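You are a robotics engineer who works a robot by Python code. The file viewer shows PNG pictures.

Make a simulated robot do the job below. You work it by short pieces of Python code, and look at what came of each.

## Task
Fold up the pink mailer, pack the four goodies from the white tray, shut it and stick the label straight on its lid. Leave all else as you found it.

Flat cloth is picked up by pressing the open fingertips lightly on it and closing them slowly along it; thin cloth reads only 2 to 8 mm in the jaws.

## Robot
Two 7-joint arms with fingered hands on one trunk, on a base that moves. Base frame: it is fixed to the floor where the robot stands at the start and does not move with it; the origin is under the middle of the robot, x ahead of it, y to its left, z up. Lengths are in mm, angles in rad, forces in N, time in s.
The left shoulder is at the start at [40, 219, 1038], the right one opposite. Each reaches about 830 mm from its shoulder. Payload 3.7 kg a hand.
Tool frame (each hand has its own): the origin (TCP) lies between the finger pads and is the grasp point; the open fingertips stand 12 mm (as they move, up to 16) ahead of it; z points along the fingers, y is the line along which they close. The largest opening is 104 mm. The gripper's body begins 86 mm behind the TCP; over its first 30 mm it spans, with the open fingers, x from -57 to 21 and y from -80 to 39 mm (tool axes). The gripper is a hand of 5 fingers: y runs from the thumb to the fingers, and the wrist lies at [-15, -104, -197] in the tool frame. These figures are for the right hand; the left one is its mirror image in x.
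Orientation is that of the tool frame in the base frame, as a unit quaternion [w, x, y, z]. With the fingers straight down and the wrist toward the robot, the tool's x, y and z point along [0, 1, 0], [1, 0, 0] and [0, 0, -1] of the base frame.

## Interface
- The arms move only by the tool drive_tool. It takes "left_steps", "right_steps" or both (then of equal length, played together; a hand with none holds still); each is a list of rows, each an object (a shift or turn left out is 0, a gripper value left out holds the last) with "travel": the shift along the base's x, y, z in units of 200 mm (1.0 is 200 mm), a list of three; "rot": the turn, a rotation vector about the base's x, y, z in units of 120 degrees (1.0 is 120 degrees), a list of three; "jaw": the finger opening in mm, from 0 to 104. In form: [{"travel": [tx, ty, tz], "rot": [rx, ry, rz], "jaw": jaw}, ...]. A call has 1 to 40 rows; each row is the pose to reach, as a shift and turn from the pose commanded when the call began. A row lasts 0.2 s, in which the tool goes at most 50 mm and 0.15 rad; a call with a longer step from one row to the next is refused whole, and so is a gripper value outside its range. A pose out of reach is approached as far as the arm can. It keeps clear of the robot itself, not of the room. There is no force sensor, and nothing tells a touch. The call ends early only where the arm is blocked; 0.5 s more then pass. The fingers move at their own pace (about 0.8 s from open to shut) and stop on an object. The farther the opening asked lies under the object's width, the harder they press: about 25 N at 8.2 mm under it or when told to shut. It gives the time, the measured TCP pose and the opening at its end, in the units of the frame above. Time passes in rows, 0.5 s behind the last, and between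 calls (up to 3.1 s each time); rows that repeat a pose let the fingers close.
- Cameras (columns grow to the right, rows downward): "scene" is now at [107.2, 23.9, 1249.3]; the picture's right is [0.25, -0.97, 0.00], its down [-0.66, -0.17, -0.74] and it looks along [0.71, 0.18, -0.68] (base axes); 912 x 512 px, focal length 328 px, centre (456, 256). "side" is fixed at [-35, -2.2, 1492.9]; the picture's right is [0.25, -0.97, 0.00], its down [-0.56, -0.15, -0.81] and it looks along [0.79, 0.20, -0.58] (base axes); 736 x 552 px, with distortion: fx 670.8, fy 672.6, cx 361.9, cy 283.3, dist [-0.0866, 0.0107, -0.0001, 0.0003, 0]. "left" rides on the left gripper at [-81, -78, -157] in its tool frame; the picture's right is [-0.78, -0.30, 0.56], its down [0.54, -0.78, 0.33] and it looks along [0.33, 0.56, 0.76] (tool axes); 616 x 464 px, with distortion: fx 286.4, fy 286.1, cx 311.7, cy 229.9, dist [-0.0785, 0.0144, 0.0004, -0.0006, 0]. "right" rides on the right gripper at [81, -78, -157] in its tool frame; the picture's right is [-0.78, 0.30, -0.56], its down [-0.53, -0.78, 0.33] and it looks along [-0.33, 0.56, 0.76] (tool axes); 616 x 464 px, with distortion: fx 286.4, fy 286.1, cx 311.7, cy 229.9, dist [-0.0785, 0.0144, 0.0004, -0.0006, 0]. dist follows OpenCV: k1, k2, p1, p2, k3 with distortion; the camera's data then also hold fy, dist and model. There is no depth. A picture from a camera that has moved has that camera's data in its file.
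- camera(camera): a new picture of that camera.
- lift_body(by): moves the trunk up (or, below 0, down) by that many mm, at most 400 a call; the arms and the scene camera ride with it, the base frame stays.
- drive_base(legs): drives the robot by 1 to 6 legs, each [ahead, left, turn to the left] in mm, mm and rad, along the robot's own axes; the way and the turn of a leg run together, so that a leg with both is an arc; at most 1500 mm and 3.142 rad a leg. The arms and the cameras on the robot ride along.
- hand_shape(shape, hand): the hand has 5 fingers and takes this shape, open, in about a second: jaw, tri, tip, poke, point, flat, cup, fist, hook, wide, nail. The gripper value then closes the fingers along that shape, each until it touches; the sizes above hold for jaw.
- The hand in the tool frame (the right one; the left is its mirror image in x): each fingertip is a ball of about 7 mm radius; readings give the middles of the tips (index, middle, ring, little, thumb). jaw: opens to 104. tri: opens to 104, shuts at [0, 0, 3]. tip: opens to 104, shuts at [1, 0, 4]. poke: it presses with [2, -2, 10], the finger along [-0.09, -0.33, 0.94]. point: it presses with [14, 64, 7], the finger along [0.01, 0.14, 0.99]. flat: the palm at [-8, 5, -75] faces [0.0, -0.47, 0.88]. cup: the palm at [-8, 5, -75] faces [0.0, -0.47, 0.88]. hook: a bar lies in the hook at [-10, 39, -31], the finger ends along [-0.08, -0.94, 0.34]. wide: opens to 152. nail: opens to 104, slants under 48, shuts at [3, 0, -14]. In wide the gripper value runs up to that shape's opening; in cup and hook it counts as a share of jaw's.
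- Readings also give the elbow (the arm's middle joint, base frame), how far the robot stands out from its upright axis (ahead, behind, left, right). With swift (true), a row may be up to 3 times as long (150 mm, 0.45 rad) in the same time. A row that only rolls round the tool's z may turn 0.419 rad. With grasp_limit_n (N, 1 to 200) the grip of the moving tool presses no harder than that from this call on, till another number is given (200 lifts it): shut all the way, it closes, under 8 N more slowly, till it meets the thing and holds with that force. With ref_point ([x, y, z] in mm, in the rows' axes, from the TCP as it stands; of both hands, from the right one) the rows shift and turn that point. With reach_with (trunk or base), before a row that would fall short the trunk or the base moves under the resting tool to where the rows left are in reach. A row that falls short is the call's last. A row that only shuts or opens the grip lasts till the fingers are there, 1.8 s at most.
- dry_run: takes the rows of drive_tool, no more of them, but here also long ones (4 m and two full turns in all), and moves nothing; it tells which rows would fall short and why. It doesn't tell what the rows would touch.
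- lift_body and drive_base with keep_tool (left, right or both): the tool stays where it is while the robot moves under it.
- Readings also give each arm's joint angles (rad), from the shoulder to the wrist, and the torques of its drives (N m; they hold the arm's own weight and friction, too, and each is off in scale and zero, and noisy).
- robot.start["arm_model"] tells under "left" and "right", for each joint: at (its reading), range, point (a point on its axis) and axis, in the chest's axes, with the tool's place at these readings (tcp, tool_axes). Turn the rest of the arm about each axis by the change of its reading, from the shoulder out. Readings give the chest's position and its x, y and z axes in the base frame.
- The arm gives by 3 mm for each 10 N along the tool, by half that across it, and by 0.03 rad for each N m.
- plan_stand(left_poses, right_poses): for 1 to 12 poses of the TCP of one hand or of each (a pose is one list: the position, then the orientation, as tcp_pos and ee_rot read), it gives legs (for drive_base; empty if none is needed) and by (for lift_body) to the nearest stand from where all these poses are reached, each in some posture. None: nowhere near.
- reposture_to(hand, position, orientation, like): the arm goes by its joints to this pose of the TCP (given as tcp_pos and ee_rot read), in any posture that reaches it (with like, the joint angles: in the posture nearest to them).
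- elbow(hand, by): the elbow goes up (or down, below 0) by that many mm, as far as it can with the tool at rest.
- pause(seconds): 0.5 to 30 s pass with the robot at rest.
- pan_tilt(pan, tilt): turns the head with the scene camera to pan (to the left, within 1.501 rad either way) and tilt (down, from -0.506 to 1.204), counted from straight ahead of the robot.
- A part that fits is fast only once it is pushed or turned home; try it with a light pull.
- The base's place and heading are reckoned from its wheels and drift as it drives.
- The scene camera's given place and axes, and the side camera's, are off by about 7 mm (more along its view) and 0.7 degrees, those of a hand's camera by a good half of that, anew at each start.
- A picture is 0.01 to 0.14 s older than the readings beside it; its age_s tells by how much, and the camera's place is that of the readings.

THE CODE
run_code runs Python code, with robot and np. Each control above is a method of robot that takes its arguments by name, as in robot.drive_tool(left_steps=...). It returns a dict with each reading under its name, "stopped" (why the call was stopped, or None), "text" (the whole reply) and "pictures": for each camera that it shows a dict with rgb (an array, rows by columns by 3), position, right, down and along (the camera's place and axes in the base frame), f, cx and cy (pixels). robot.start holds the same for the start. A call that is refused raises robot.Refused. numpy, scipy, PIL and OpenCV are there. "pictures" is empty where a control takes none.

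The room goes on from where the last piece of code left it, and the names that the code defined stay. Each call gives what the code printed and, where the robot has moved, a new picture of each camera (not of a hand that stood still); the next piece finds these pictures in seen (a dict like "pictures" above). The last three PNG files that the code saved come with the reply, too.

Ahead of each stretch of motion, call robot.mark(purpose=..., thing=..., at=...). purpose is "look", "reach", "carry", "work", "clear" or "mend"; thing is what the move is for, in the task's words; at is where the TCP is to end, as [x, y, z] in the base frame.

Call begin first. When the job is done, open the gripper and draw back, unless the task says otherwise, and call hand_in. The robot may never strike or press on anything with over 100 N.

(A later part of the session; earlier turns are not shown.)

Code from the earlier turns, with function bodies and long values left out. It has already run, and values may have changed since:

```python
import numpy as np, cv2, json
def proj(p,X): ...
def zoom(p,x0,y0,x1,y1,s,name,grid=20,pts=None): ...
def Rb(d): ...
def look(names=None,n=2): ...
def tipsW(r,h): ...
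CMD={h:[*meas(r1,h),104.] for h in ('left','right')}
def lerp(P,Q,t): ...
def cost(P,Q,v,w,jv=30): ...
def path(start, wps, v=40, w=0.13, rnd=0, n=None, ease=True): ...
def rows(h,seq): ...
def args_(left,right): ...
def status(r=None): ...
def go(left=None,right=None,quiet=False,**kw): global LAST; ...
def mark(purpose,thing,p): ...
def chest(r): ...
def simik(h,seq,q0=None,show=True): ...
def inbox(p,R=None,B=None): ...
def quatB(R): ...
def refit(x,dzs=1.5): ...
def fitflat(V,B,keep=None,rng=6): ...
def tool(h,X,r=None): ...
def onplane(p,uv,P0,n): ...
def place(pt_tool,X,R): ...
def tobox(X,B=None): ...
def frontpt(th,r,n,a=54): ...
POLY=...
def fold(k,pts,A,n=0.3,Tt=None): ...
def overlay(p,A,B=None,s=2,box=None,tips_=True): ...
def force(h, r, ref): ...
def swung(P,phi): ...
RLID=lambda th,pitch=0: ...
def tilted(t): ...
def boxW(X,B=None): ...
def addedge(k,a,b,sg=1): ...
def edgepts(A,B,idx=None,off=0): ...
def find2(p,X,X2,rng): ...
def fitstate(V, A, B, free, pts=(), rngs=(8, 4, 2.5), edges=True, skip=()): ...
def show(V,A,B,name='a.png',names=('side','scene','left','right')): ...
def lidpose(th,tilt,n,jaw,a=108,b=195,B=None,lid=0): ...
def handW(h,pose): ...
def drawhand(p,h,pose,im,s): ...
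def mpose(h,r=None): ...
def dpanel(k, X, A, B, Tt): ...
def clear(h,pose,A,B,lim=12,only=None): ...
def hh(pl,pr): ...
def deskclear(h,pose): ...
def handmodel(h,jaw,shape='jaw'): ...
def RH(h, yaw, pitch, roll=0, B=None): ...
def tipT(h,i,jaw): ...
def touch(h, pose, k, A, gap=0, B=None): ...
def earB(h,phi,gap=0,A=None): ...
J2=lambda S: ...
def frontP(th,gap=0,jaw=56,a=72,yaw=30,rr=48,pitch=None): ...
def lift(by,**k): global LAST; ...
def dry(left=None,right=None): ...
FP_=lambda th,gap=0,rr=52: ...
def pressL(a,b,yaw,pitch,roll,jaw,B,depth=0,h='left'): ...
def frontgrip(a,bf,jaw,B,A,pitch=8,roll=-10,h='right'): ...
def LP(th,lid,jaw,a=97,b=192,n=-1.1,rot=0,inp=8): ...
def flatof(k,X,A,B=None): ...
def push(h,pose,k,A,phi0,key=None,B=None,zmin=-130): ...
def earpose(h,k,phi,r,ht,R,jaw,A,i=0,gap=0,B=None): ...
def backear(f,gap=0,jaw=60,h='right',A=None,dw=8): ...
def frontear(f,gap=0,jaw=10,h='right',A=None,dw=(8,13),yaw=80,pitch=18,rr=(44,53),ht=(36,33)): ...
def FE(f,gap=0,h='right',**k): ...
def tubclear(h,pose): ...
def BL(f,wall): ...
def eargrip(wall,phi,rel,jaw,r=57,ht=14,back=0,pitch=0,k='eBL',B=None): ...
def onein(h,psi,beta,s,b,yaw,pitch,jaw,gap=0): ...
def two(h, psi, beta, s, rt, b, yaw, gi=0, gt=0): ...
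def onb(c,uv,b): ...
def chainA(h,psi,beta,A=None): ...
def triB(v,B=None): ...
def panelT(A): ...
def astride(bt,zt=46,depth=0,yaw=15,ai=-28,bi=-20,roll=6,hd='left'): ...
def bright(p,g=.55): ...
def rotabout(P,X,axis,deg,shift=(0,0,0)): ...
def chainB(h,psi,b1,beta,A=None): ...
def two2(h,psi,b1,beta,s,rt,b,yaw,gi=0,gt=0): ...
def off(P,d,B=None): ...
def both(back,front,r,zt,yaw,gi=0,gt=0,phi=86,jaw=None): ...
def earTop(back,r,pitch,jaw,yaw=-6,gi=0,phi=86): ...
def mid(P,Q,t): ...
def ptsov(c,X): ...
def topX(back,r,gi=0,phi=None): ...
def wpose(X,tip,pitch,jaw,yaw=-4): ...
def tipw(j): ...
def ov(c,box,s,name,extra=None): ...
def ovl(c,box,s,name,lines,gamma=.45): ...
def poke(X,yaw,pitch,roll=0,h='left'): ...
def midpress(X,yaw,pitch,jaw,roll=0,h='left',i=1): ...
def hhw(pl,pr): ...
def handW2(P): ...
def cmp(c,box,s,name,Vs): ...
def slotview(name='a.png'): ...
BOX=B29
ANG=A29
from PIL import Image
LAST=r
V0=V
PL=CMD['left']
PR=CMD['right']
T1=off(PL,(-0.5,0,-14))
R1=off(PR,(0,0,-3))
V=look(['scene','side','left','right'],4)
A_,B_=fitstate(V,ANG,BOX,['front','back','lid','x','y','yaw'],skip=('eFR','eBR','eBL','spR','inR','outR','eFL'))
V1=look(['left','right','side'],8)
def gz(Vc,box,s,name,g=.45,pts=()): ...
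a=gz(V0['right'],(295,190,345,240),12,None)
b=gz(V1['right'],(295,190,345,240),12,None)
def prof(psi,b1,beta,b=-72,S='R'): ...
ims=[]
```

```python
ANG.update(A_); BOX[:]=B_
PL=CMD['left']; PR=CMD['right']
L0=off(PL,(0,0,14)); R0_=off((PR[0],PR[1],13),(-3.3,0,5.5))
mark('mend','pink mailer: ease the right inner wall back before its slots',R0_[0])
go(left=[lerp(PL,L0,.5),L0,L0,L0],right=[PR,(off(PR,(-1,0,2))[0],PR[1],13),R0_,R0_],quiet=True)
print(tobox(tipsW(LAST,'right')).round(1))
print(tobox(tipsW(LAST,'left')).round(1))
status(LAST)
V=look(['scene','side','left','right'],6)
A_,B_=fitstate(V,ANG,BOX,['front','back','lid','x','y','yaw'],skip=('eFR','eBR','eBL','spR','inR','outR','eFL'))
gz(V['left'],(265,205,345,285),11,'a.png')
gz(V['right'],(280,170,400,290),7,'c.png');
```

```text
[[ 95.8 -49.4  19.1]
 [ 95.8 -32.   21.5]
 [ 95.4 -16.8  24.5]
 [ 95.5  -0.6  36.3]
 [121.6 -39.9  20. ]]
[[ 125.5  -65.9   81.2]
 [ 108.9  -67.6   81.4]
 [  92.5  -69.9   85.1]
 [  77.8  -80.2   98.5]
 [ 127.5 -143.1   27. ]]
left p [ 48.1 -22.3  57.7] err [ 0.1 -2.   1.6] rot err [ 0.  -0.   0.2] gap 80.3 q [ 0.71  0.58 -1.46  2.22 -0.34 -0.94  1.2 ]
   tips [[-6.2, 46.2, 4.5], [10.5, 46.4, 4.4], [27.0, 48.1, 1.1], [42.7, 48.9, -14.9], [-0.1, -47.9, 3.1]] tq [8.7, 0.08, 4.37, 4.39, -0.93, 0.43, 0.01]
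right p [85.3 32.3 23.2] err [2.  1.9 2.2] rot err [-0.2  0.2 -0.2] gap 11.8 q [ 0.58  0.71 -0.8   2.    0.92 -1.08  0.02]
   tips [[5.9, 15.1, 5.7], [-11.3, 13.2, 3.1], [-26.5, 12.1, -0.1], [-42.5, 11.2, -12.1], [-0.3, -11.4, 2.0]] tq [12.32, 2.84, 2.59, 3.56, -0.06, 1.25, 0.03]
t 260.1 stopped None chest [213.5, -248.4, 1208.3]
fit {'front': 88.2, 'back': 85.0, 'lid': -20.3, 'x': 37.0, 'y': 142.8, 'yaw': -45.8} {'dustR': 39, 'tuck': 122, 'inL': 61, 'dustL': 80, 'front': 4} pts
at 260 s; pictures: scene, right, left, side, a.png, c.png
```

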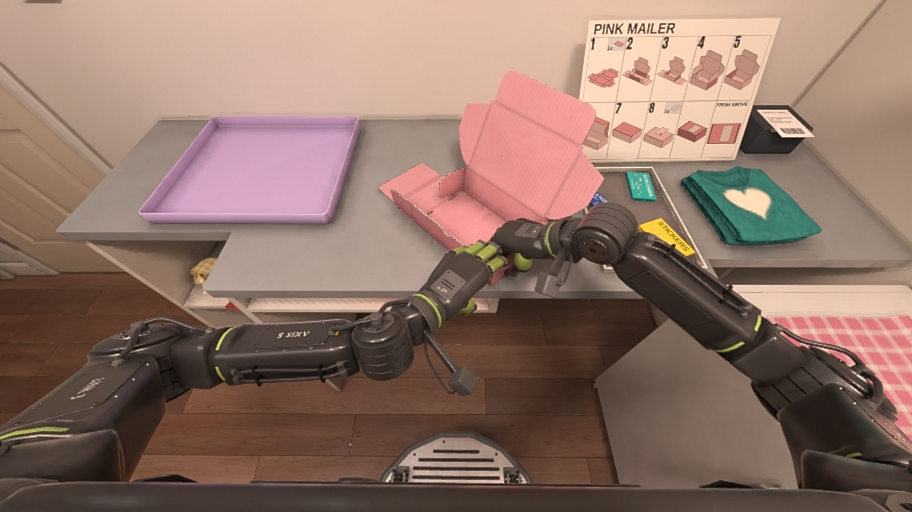

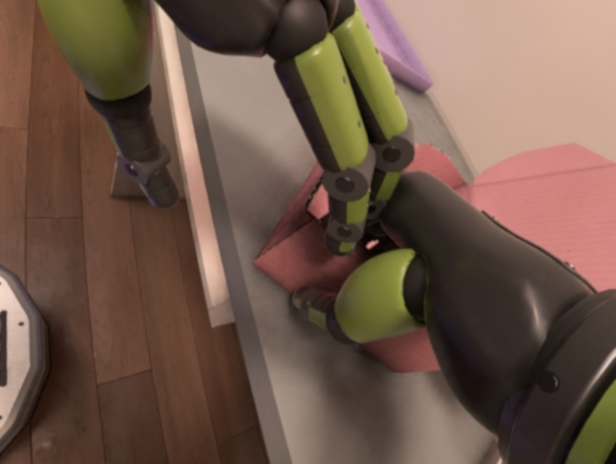

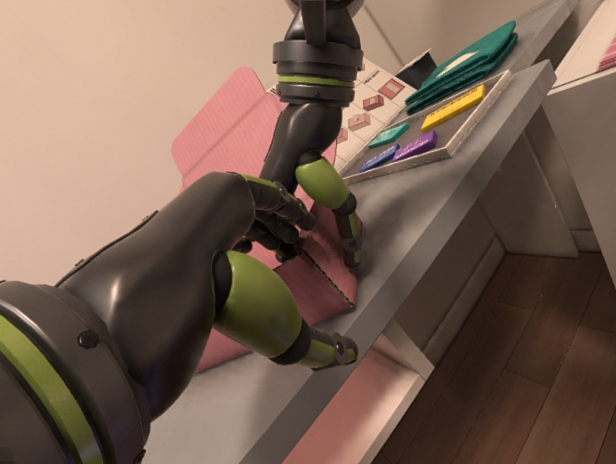

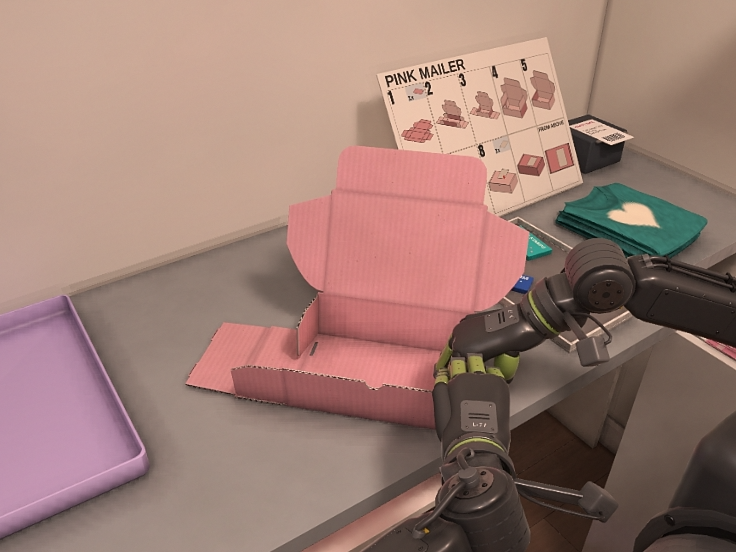

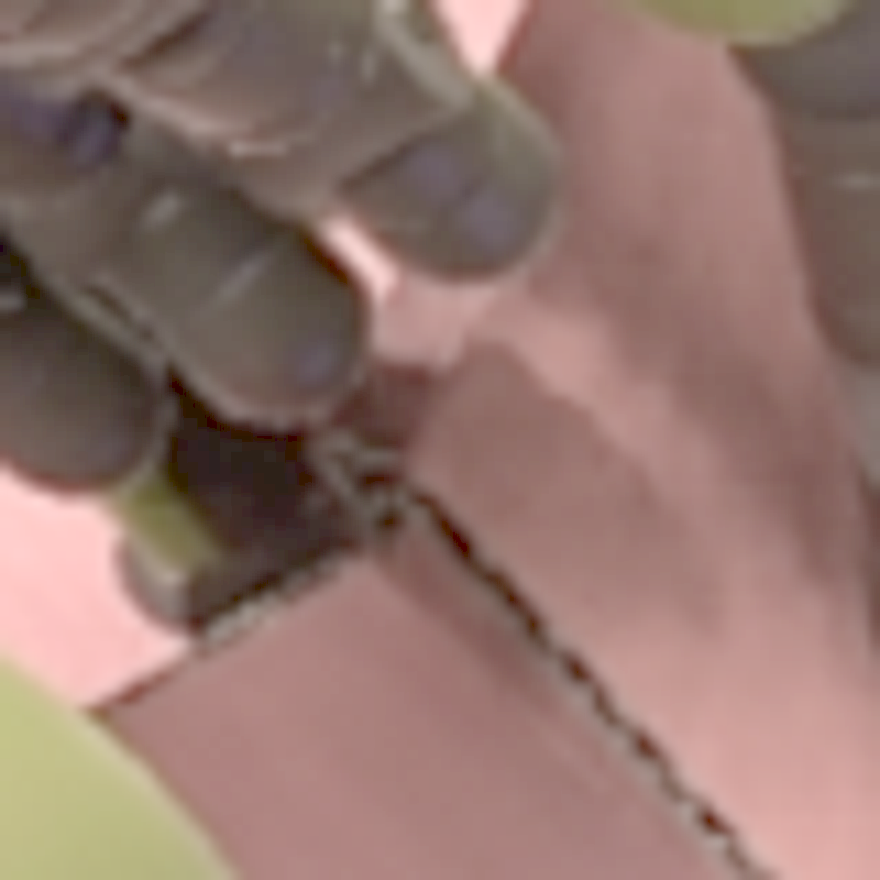

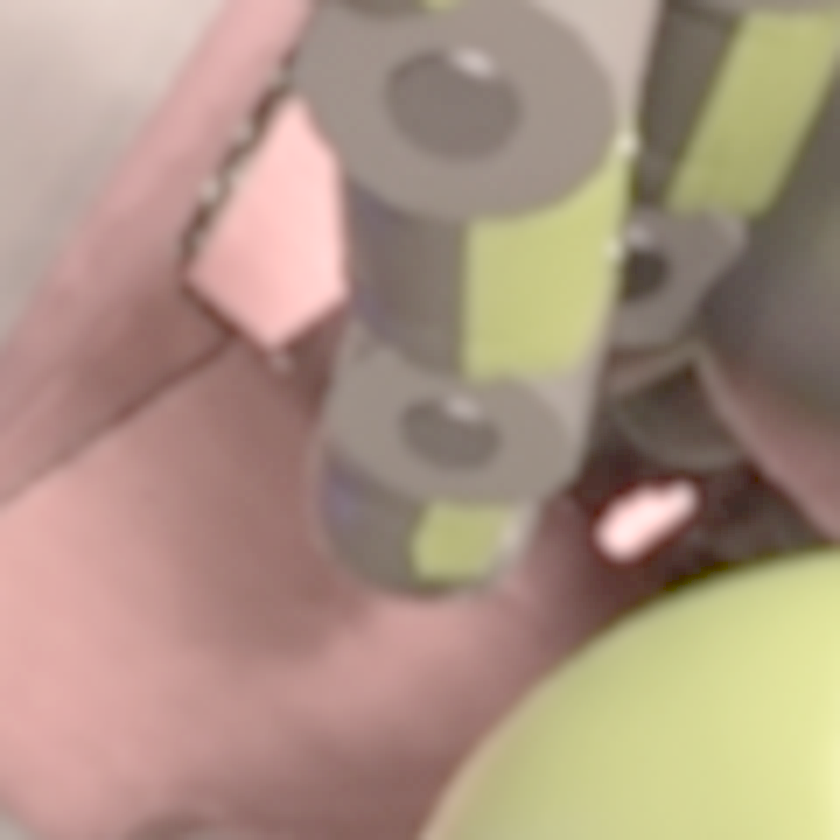

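```python
ANG.update(A_); BOX[:]=B_
V0=V
PL=CMD['left']; PR=CMD['right']
L1=off(PL,(-1.5,1.5,-3)); L2=off(PL,(-2,1.5,-17))
mark('work','pink mailer: press right wall top down and inner wall out',L2[0])
R1=off((PR[0],PR[1],10),(1,0,-.5)); R2=off((PR[0],PR[1],7),(2,0,-1.5)); R3=off((PR[0],PR[1],4),(2.5,0,-2.5)); R4=off((PR[0],PR[1],0),(2.5,0,-3))
go(left=[L1,lerp(L1,L2,.5),L2,L2],quiet=True)
Va=look(['left'],4)
print(tobox(tipsW(LAST,'left')).round(1)[1],tobox(tipsW(LAST,'right')).round(1))
go(right=[R1,R1,R2,R2,R3,R3,R4,R4],grasp_limit_n=20)
print(tobox(tipsW(LAST,'right')).round(1))
print(tobox(tipsW(LAST,'left')).round(1))
V=look(['scene','side','left','right'],6)
A_,B_=fitstate(V,ANG,BOX,['front','back','lid','x','y','yaw'],skip=('eFR','eBR','eBL','spR','inR','outR','eFL'))
Image.fromarray(np.hstack([gz(v['left'],(275,215,325,265),12,None) for v in (Va,V)])).save('a.png')
gz(V['right'],(280,170,400,290),7,'c.png');
```

```text
[106.9 -65.1  76. ] [[ 99.4 -51.9  21.6]
 [ 98.3 -34.5  21.8]
 [ 97.8 -19.3  24.8]
 [ 97.8  -3.1  36.6]
 [122.7 -41.3  19.8]]
left p [ 49.  -18.2  48.2] err [ 1.4 -0.3  9.1] rot err [ 1.8 -1.  -0.4] gap 81.4 q [ 0.67  0.6  -1.44  2.18 -0.42 -0.86  1.23]
   tips [[-6.2, 46.2, 4.5], [12.0, 49.2, 4.3], [27.2, 45.4, -0.5], [42.7, 48.9, -14.9], [-0.1, -47.9, 3.1]] tq [2.42, 3.98, -1.61, -1.69, 1.93, -1.32, -0.04]
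right p [86.7 30.1 21.8] err [1.7 1.5 3.8] rot err [-0.2  0.4 -0.2] gap 6.5 q [ 0.58  0.71 -0.8   2.    0.92 -1.08  0.02]
   tips [[6.7, 12.1, 4.8], [-10.8, 11.1, 4.3], [-26.0, 9.1, 0.4], [-42.4, 7.6, -11.4], [1.7, -7.0, 1.4]] tq [9.55, 4.99, 1.53, 2.65, 0.45, 0.25, -0.12]
t 264.5 stopped None chest [212.6, -249.7, 1207.8]
[[103.8 -51.2  18.4]
 [102.6 -33.7  18.7]
 [103.1 -18.3  22.3]
 [103.7  -1.6  33.7]
 [122.4 -43.7  19.7]]
[[ 126.3  -64.    73.1]
 [ 108.   -63.5   75.2]
 [  93.4  -71.    76.8]
 [  78.7  -78.6   90.4]
 [ 127.2 -139.2   16.2]]
fit {'front': 81.9, 'back': 84.1, 'lid': -17.7, 'x': 38.2, 'y': 143.0, 'yaw': -46.9} {'dustR': 39, 'tuck': 122, 'inL': 62, 'dustL': 79, 'front': 5} pts
at 265 s; pictures: scene, right, left, side, a.png, c.png
```

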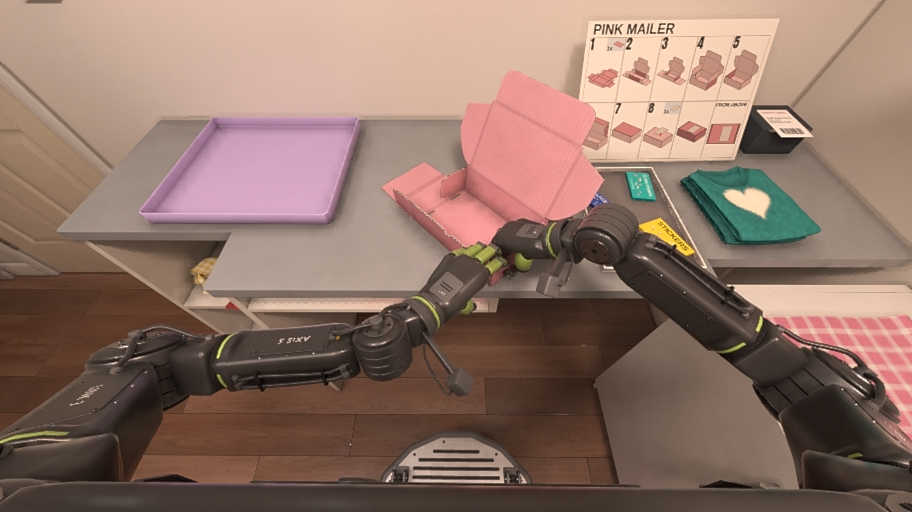

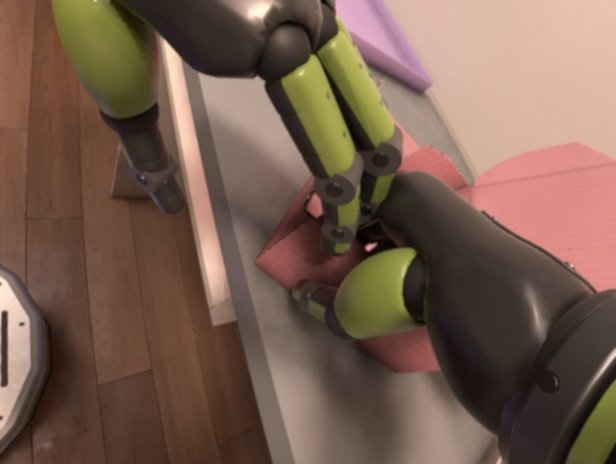

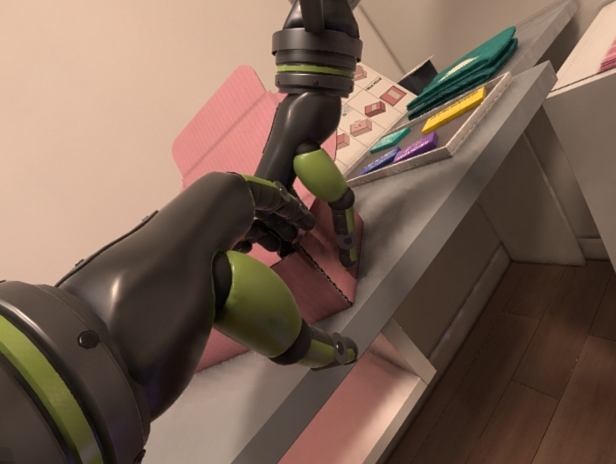

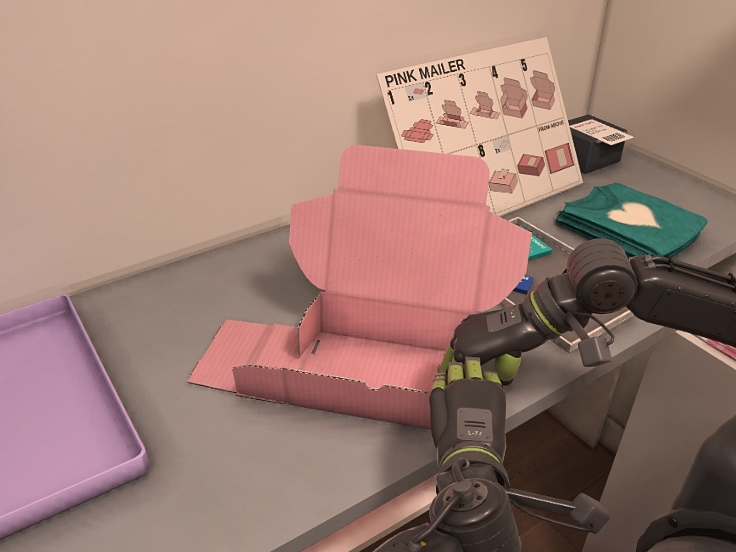

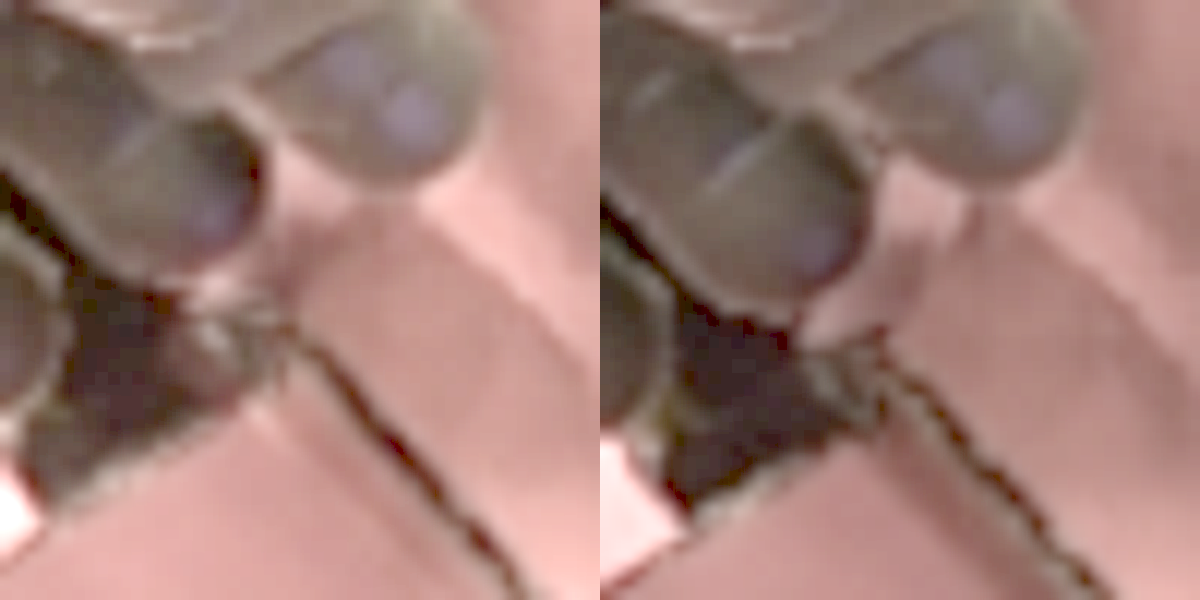

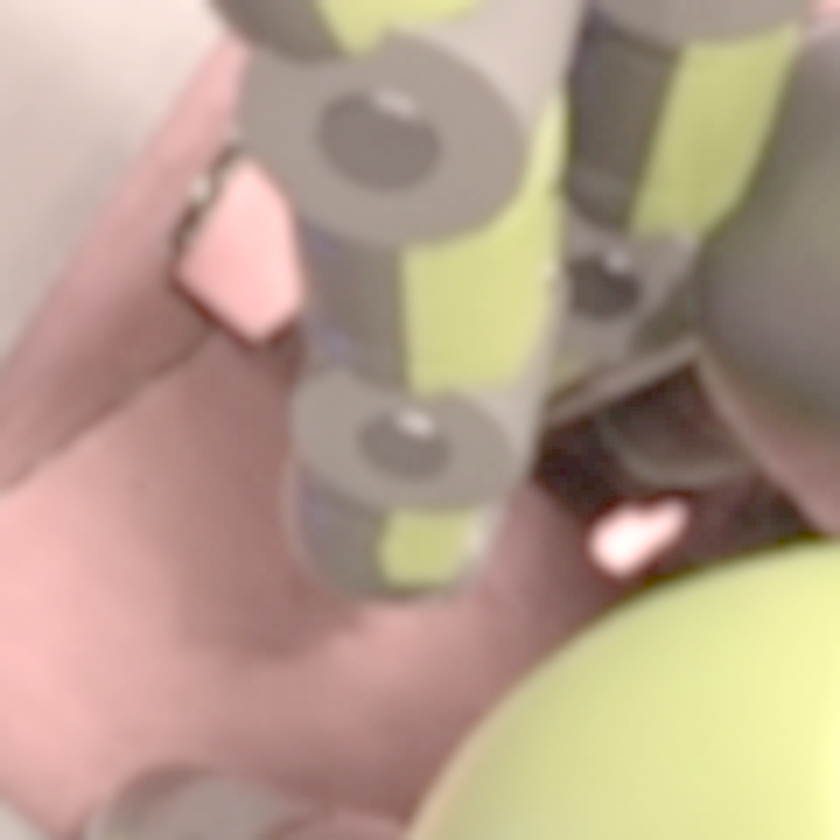

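```python
ANG.update(A_); BOX[:]=B_
V1=look(['left','right'],10)
ims=[gz(V1['left'],(282,226,314,258),14,None)]
for b1,col in ((90,(0,255,0)),(75,(255,255,0))):
    ims.append(gz(V1['left'],(282,226,314,258),14,None,pts=[(X,col) for X in prof(90,b1,182)]))
Image.fromarray(np.hstack(ims)).save('a.png')
```

```text
at 265 s; pictures: a.png
```

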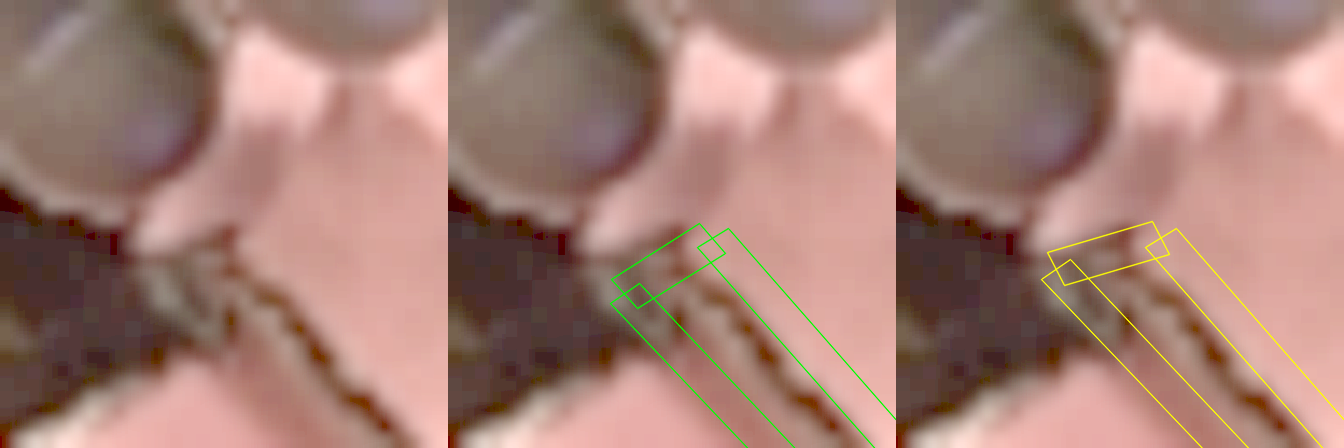

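```python
V0=V1
PL=CMD['left']; PR=CMD['right']
L2=off(PL,(0,0,-7))
R1=off((PR[0],PR[1],12),(-2.5,0,1))
mark('work','pink mailer: press right wall top home',L2[0])
go(left=[PL,PL,lerp(PL,L2,.5),L2,L2],right=[R1]*5)
print(tobox(tipsW(LAST,'right')).round(1))
print(tobox(tipsW(LAST,'left')).round(1))
V=look(['scene','side','left','right'],8)
A_,B_=fitstate(V,ANG,BOX,['front','back','lid','x','y','yaw'],skip=('eFR','eBR','eBL','spR','inR','outR','eFL'))
Image.fromarray(np.hstack([gz(v['left'],(275,215,325,265),12,None) for v in (V0,V)])).save('a.png')
gz(V['right'],(280,170,400,290),7,'c.png');
```

```text
left p [ 46.7 -17.8  46.6] err [-1.   0.1 14.5] rot err [ 2.5 -1.6 -0. ] gap 81.2 q [ 0.65  0.6  -1.44  2.17 -0.45 -0.85  1.24]
   tips [[-6.2, 46.2, 4.5], [10.5, 48.9, 2.7], [28.2, 47.8, 0.4], [42.7, 48.9, -14.9], [-0.1, -47.9, 3.1]] tq [-0.88, 4.76, -3.82, -4.06, 2.98, -1.41, -0.12]
right p [86.8 30.  22.8] err [ 3.6 -0.5  3.8] rot err [-0.3  0.3 -0.3] gap 13.7 q [ 0.58  0.71 -0.8   2.    0.92 -1.08  0.02]
   tips [[7.1, 15.0, 4.0], [-11.0, 13.2, 3.6], [-27.2, 10.7, -0.1], [-42.0, 10.8, -12.4], [0.9, -10.2, 1.8]] tq [11.11, 2.73, 2.04, 3.63, 0.66, 1.08, -0.09]
t 266.0 stopped None chest [211.2, -249.9, 1208.4]
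[[101.6 -51.1  20.4]
 [100.8 -32.9  20.5]
 [101.3 -16.4  23.9]
 [100.3  -1.5  36. ]
 [125.7 -41.3  19.9]]
[[ 124.6  -64.5   72.1]
 [ 108.   -65.6   75.3]
 [  90.7  -70.1   76.5]
 [  77.5  -80.6   89.2]
 [ 127.3 -138.8   14.1]]
fit {'front': 82.0, 'back': 84.1, 'lid': -17.2, 'x': 37.8, 'y': 142.0, 'yaw': -47.3} {'dustR': 42, 'tuck': 123, 'inL': 64, 'dustL': 79, 'front': 3} pts
at 266 s; pictures: scene, right, side, a.png, c.png
```

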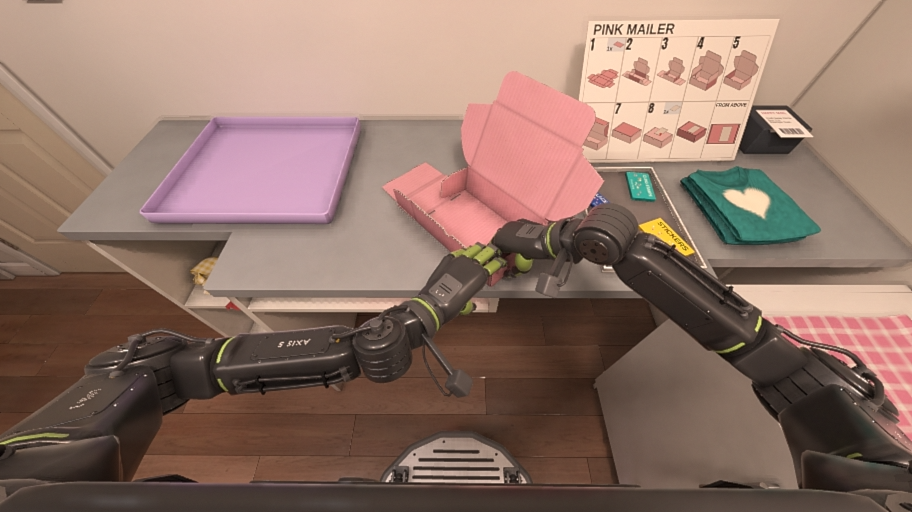

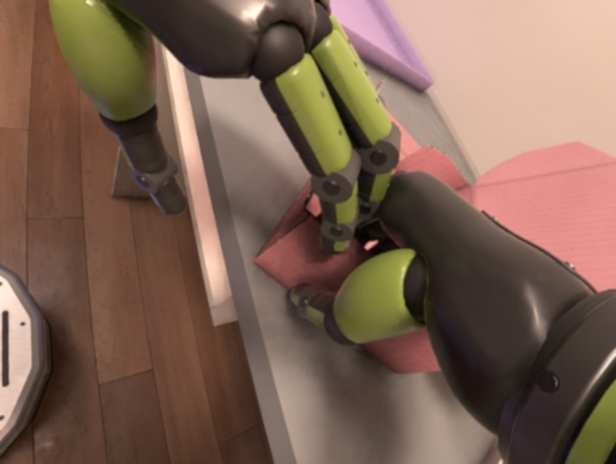

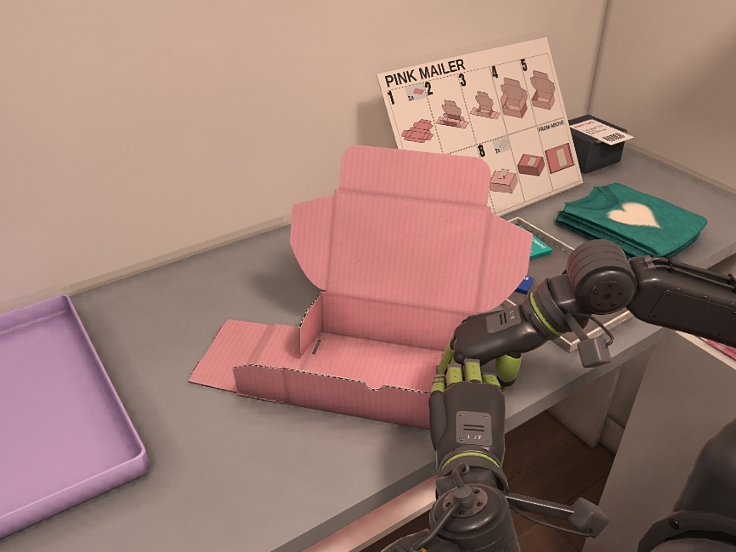

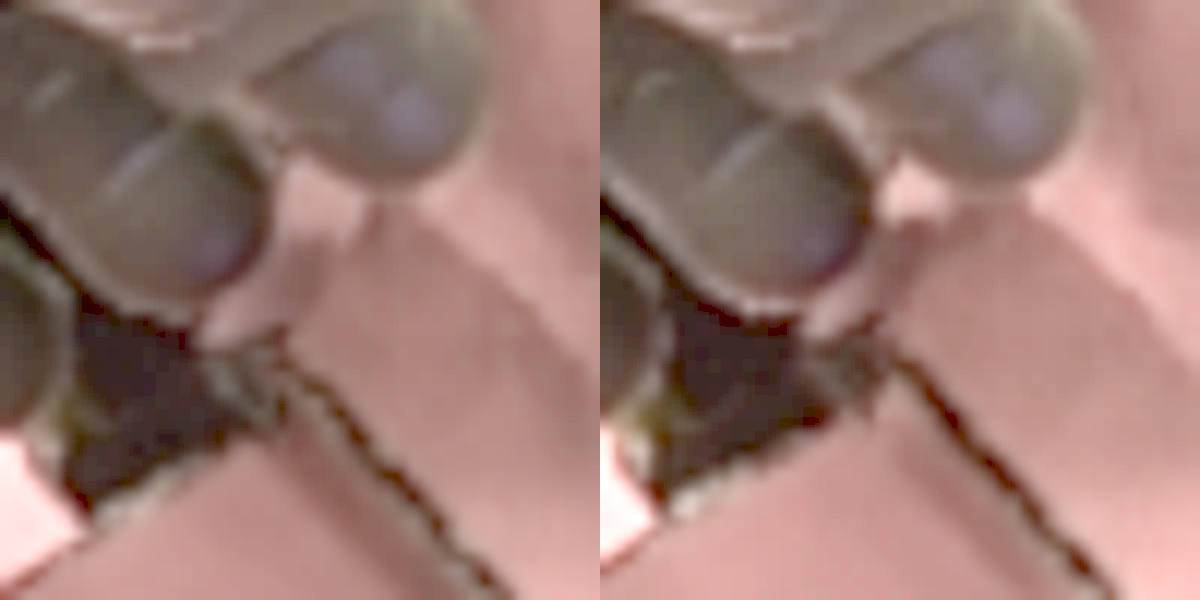

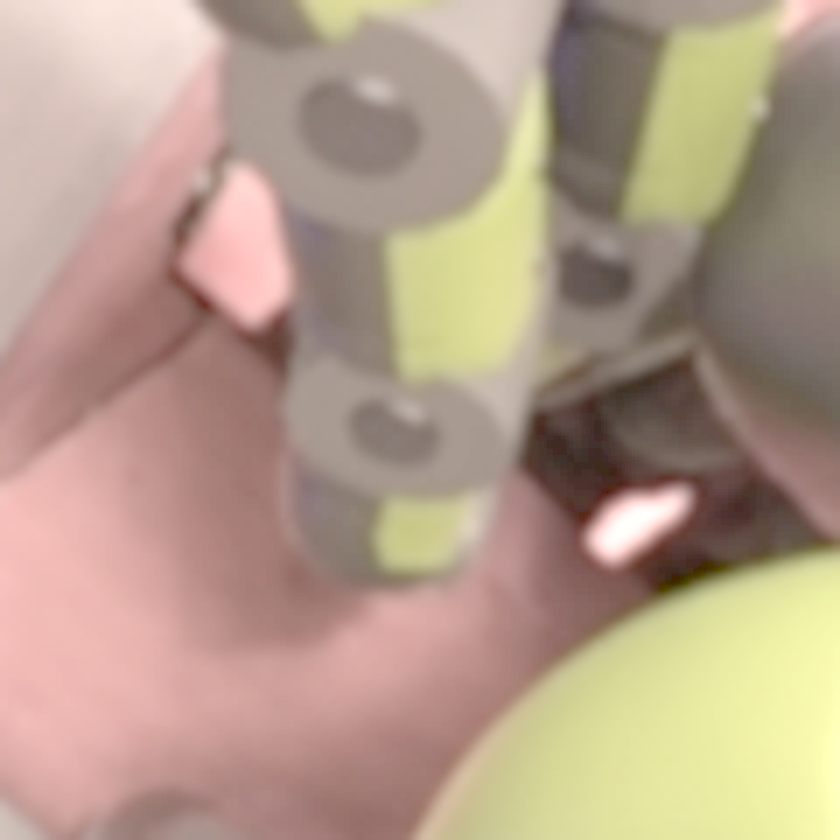

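```python
ANG.update(A_); BOX[:]=B_
PL=CMD['left']; PR=CMD['right']
L1=off(PL,(0,0,26)); L2=off(PL,(-25,-5,70))
Rv=RH('left',5,8,0); L3=(boxW((-70,-40,125)).ravel(),Rv,70)
s=path(PL,[(*L1,12),(*L2,30),(*L3,45)],rnd=1)
print([clear('left',p,ANG,BOX,8) for p in s]); dry(left=s)
mark('clear','pink mailer: lift off the right wall top',L3[0])
go(left=s)
V=look(['scene','side','left','right'],6)
A_,B_=fitstate(V,ANG,BOX,['front','back','lid','x','y','yaw'],skip=('eFR','eBR','eBL','spR','inR','outR','eFL'))
ANG.update(A_); BOX[:]=B_
print(tobox(tipsW(LAST,'right')).round(1))
slotview('a.png')
gz(V['right'],(280,170,400,290),7,'c.png');
```

```text
[{'front': (5.7, (43, 45, -20)), 'eFR': (-3.8, (11, 47, 4)), 'outR': (-1.1, (11, 50, -1)), 'spR': (-6.3, (11, 50, -1)), 'inR': (-6.5, (11, 50, -1))}, {'eFR': (-0.6, (11, 47, 4)), 'outR': (0.9, (11, 47, 4)), 'spR': (-4.8, (11, 47, 4)), 'inR': (-4.8, (11, 47, 4))}, {}, {}, {}, {}, {}, {}, {}]
9 rows: every row is in reach
left p [-40.4 165.9 124.7] err [-1.4 -0.4 -0.3] rot err [-0.1 -0.1  0.1] gap 71.1 q [ 1.54  0.57 -1.66  1.51  1.52 -0.68  0.05]
   tips [[-5.7, 42.1, 3.9], [10.3, 41.4, 4.4], [26.4, 43.3, -0.3], [43.6, 43.8, -13.2], [0.1, -42.8, 2.8]] tq [15.05, -0.35, 6.91, -0.55, -0.15, 1.03, 0.06]
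right p [86.3 30.1 22.5] err [ 3.1 -0.4  3.5] rot err [-0.2  0.3 -0.2] gap 10.5 q [ 0.58  0.72 -0.81  2.01  0.92 -1.07  0.03]
   tips [[5.5, 13.2, 3.8], [-10.8, 13.7, 4.3], [-27.4, 14.1, -0.4], [-41.6, 15.5, -11.5], [0.2, -15.0, 3.0]] tq [12.88, 2.97, 2.97, 2.85, 0.07, 1.08, 0.01]
t 268.5 stopped None chest [213.6, -248.5, 1207.3]
fit {'front': 82.7, 'back': 85.0, 'lid': -18.2, 'x': 38.8, 'y': 140.0, 'yaw': -47.2} {'dustR': 40, 'tuck': 95, 'inL': 83, 'dustL': 76, 'front': 38} pts 
[[100.4 -47.2  20.1]
 [ 97.4 -31.2  19.6]
 [ 95.  -14.8  24.3]
 [ 92.6  -0.7  35.5]
 [127.4 -37.7  17.9]]
at 269 s; pictures: scene, right, left, side, a.png, c.png
```

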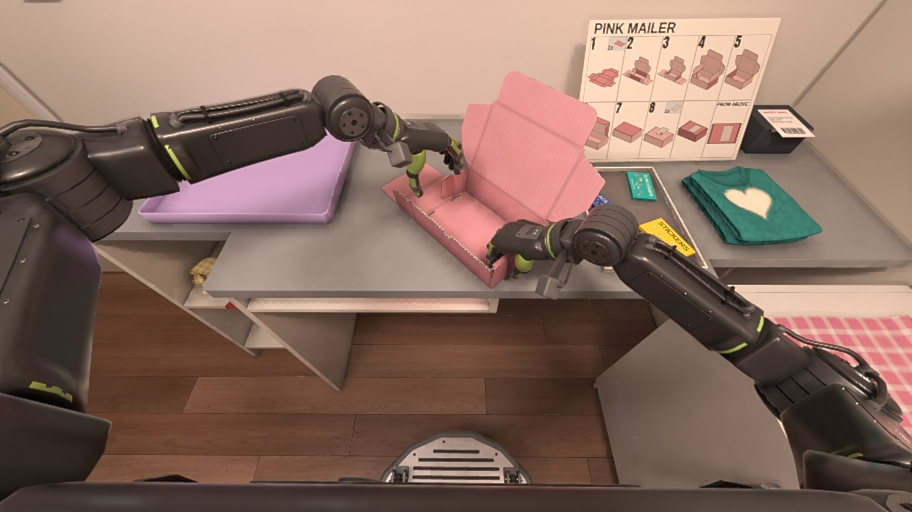

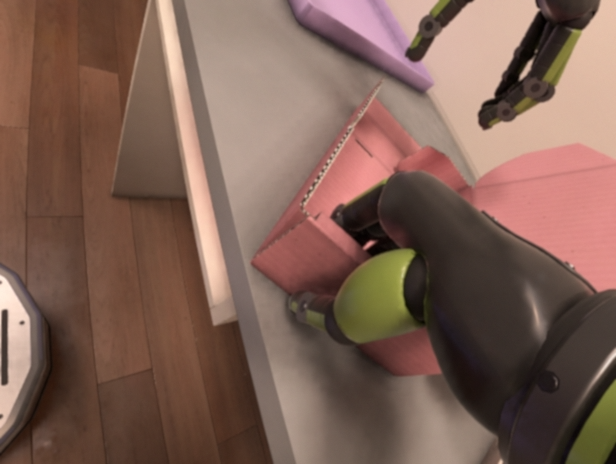

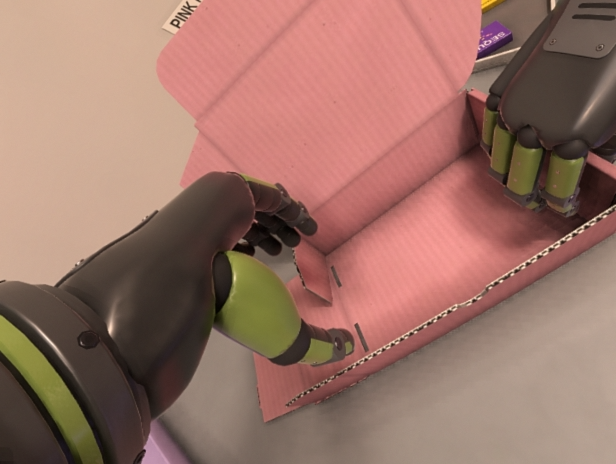

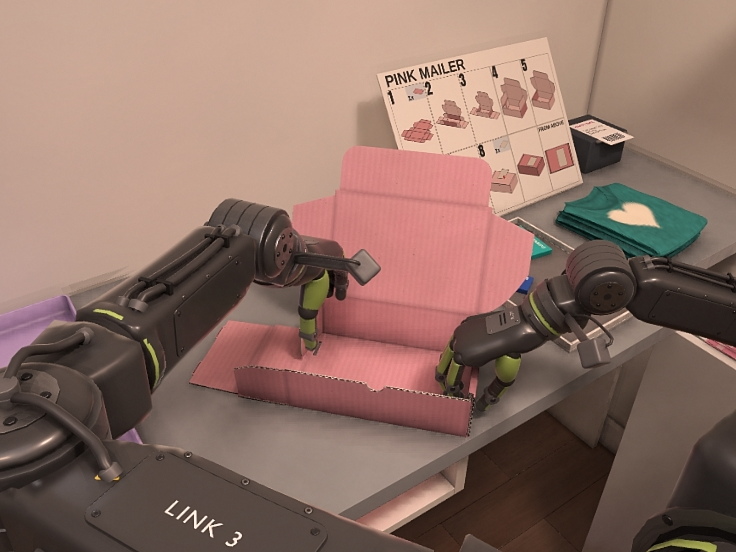

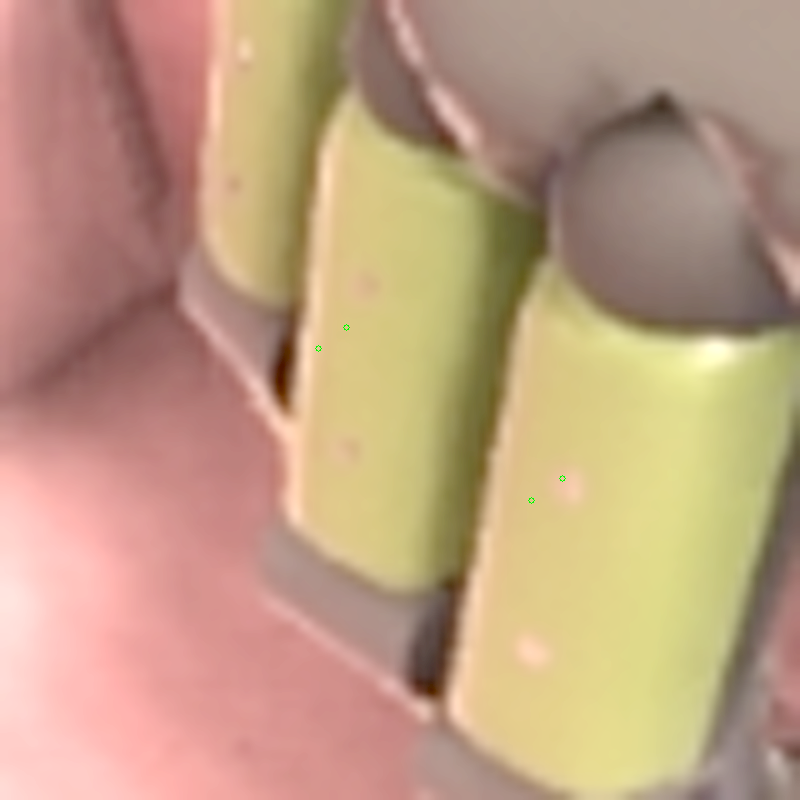

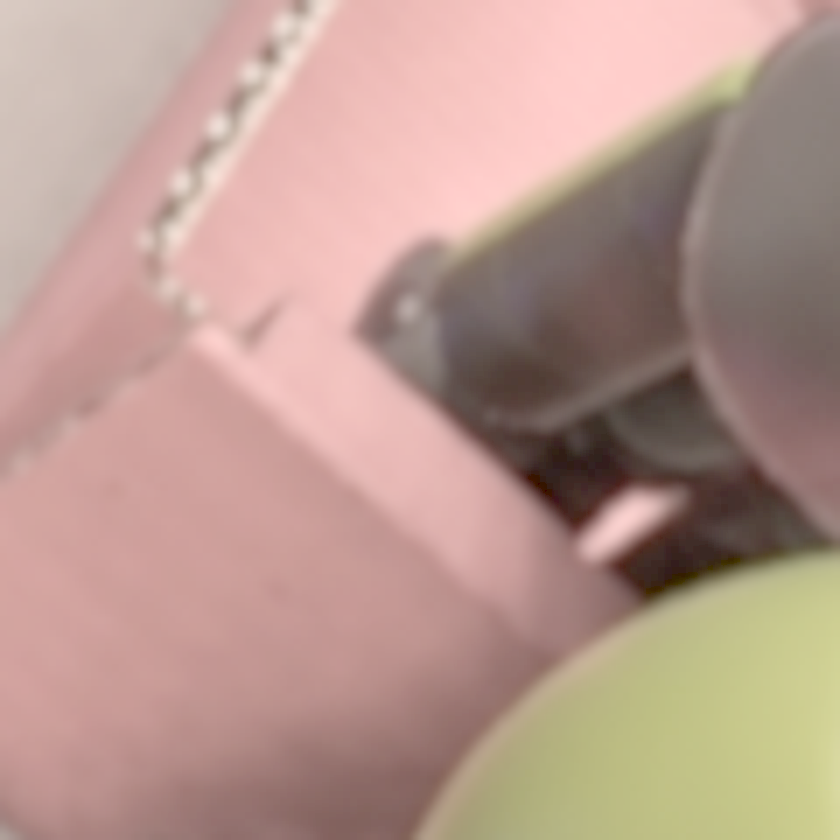

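```python
V0=V
PR=CMD['right']
R1=off((PR[0],PR[1],26),(-3,0,0))
mark('work','pink mailer: check that the right tabs hold',R1[0])
go(right=[lerp(PR,R1,.5),R1,R1])
V=look(['scene','side','left','right'],6)
A_,B_=fitstate(V,ANG,BOX,['front','back','lid','x','y','yaw'],skip=('eFR','eBR','eBL','spR','inR','outR','eFL'))
ANG.update(A_); BOX[:]=B_
print(tobox(tipsW(LAST,'right')).round(1))
Image.fromarray(np.hstack([gz(v['left'],(440,80,520,190),8,None,g=.6) for v in (V0,V)])).save('a.png')
Image.fromarray(np.hstack([gz(v['left'],(545,140,616,250),8,None,g=.6) for v in (V0,V)])).save('b.png')
gz(V['right'],(280,170,400,290),7,'c.png');
```

```text
left p [-40.6 165.  123.5] err [-1.5 -1.3 -1.5] rot err [-0.1 -0.1  0.1] gap 71.4 q [ 1.54  0.57 -1.66  1.51  1.52 -0.68  0.05]
   tips [[-5.7, 42.1, 3.9], [10.3, 41.4, 4.4], [26.4, 43.3, -0.3], [43.6, 43.8, -13.2], [0.1, -42.8, 2.8]] tq [15.79, 0.13, 6.99, -0.35, -0.05, 0.96, 0.03]
right p [83.  34.4 20.6] err [1.8 1.7 1.6] rot err [-0.2  0.3 -0.1] gap 23.7 q [ 0.59  0.71 -0.81  2.    0.92 -1.08  0.02]
   tips [[6.5, 19.3, 3.8], [-11.7, 20.2, 4.5], [-27.1, 20.1, -0.1], [-41.7, 21.7, -12.4], [0.6, -21.0, 3.3]] tq [12.41, 3.88, 2.79, 3.37, -0.08, 1.14, 0.04]
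t 269.5 stopped None chest [213.8, -248.3, 1207.3]
fit {'front': 82.9, 'back': 84.5, 'lid': -17.8, 'x': 38.4, 'y': 139.9, 'yaw': -47.3} {'front': 37, 'dustR': 37, 'tuck': 94, 'inL': 85, 'dustL': 77} pts 
[[ 89.5 -48.4  18.9]
 [ 85.7 -30.5  18.2]
 [ 83.9 -15.2  22.8]
 [ 81.3  -0.8  35.1]
 [128.2 -36.3  15.1]]
at 270 s; pictures: scene, right, side, a.png, b.png, c.png
```

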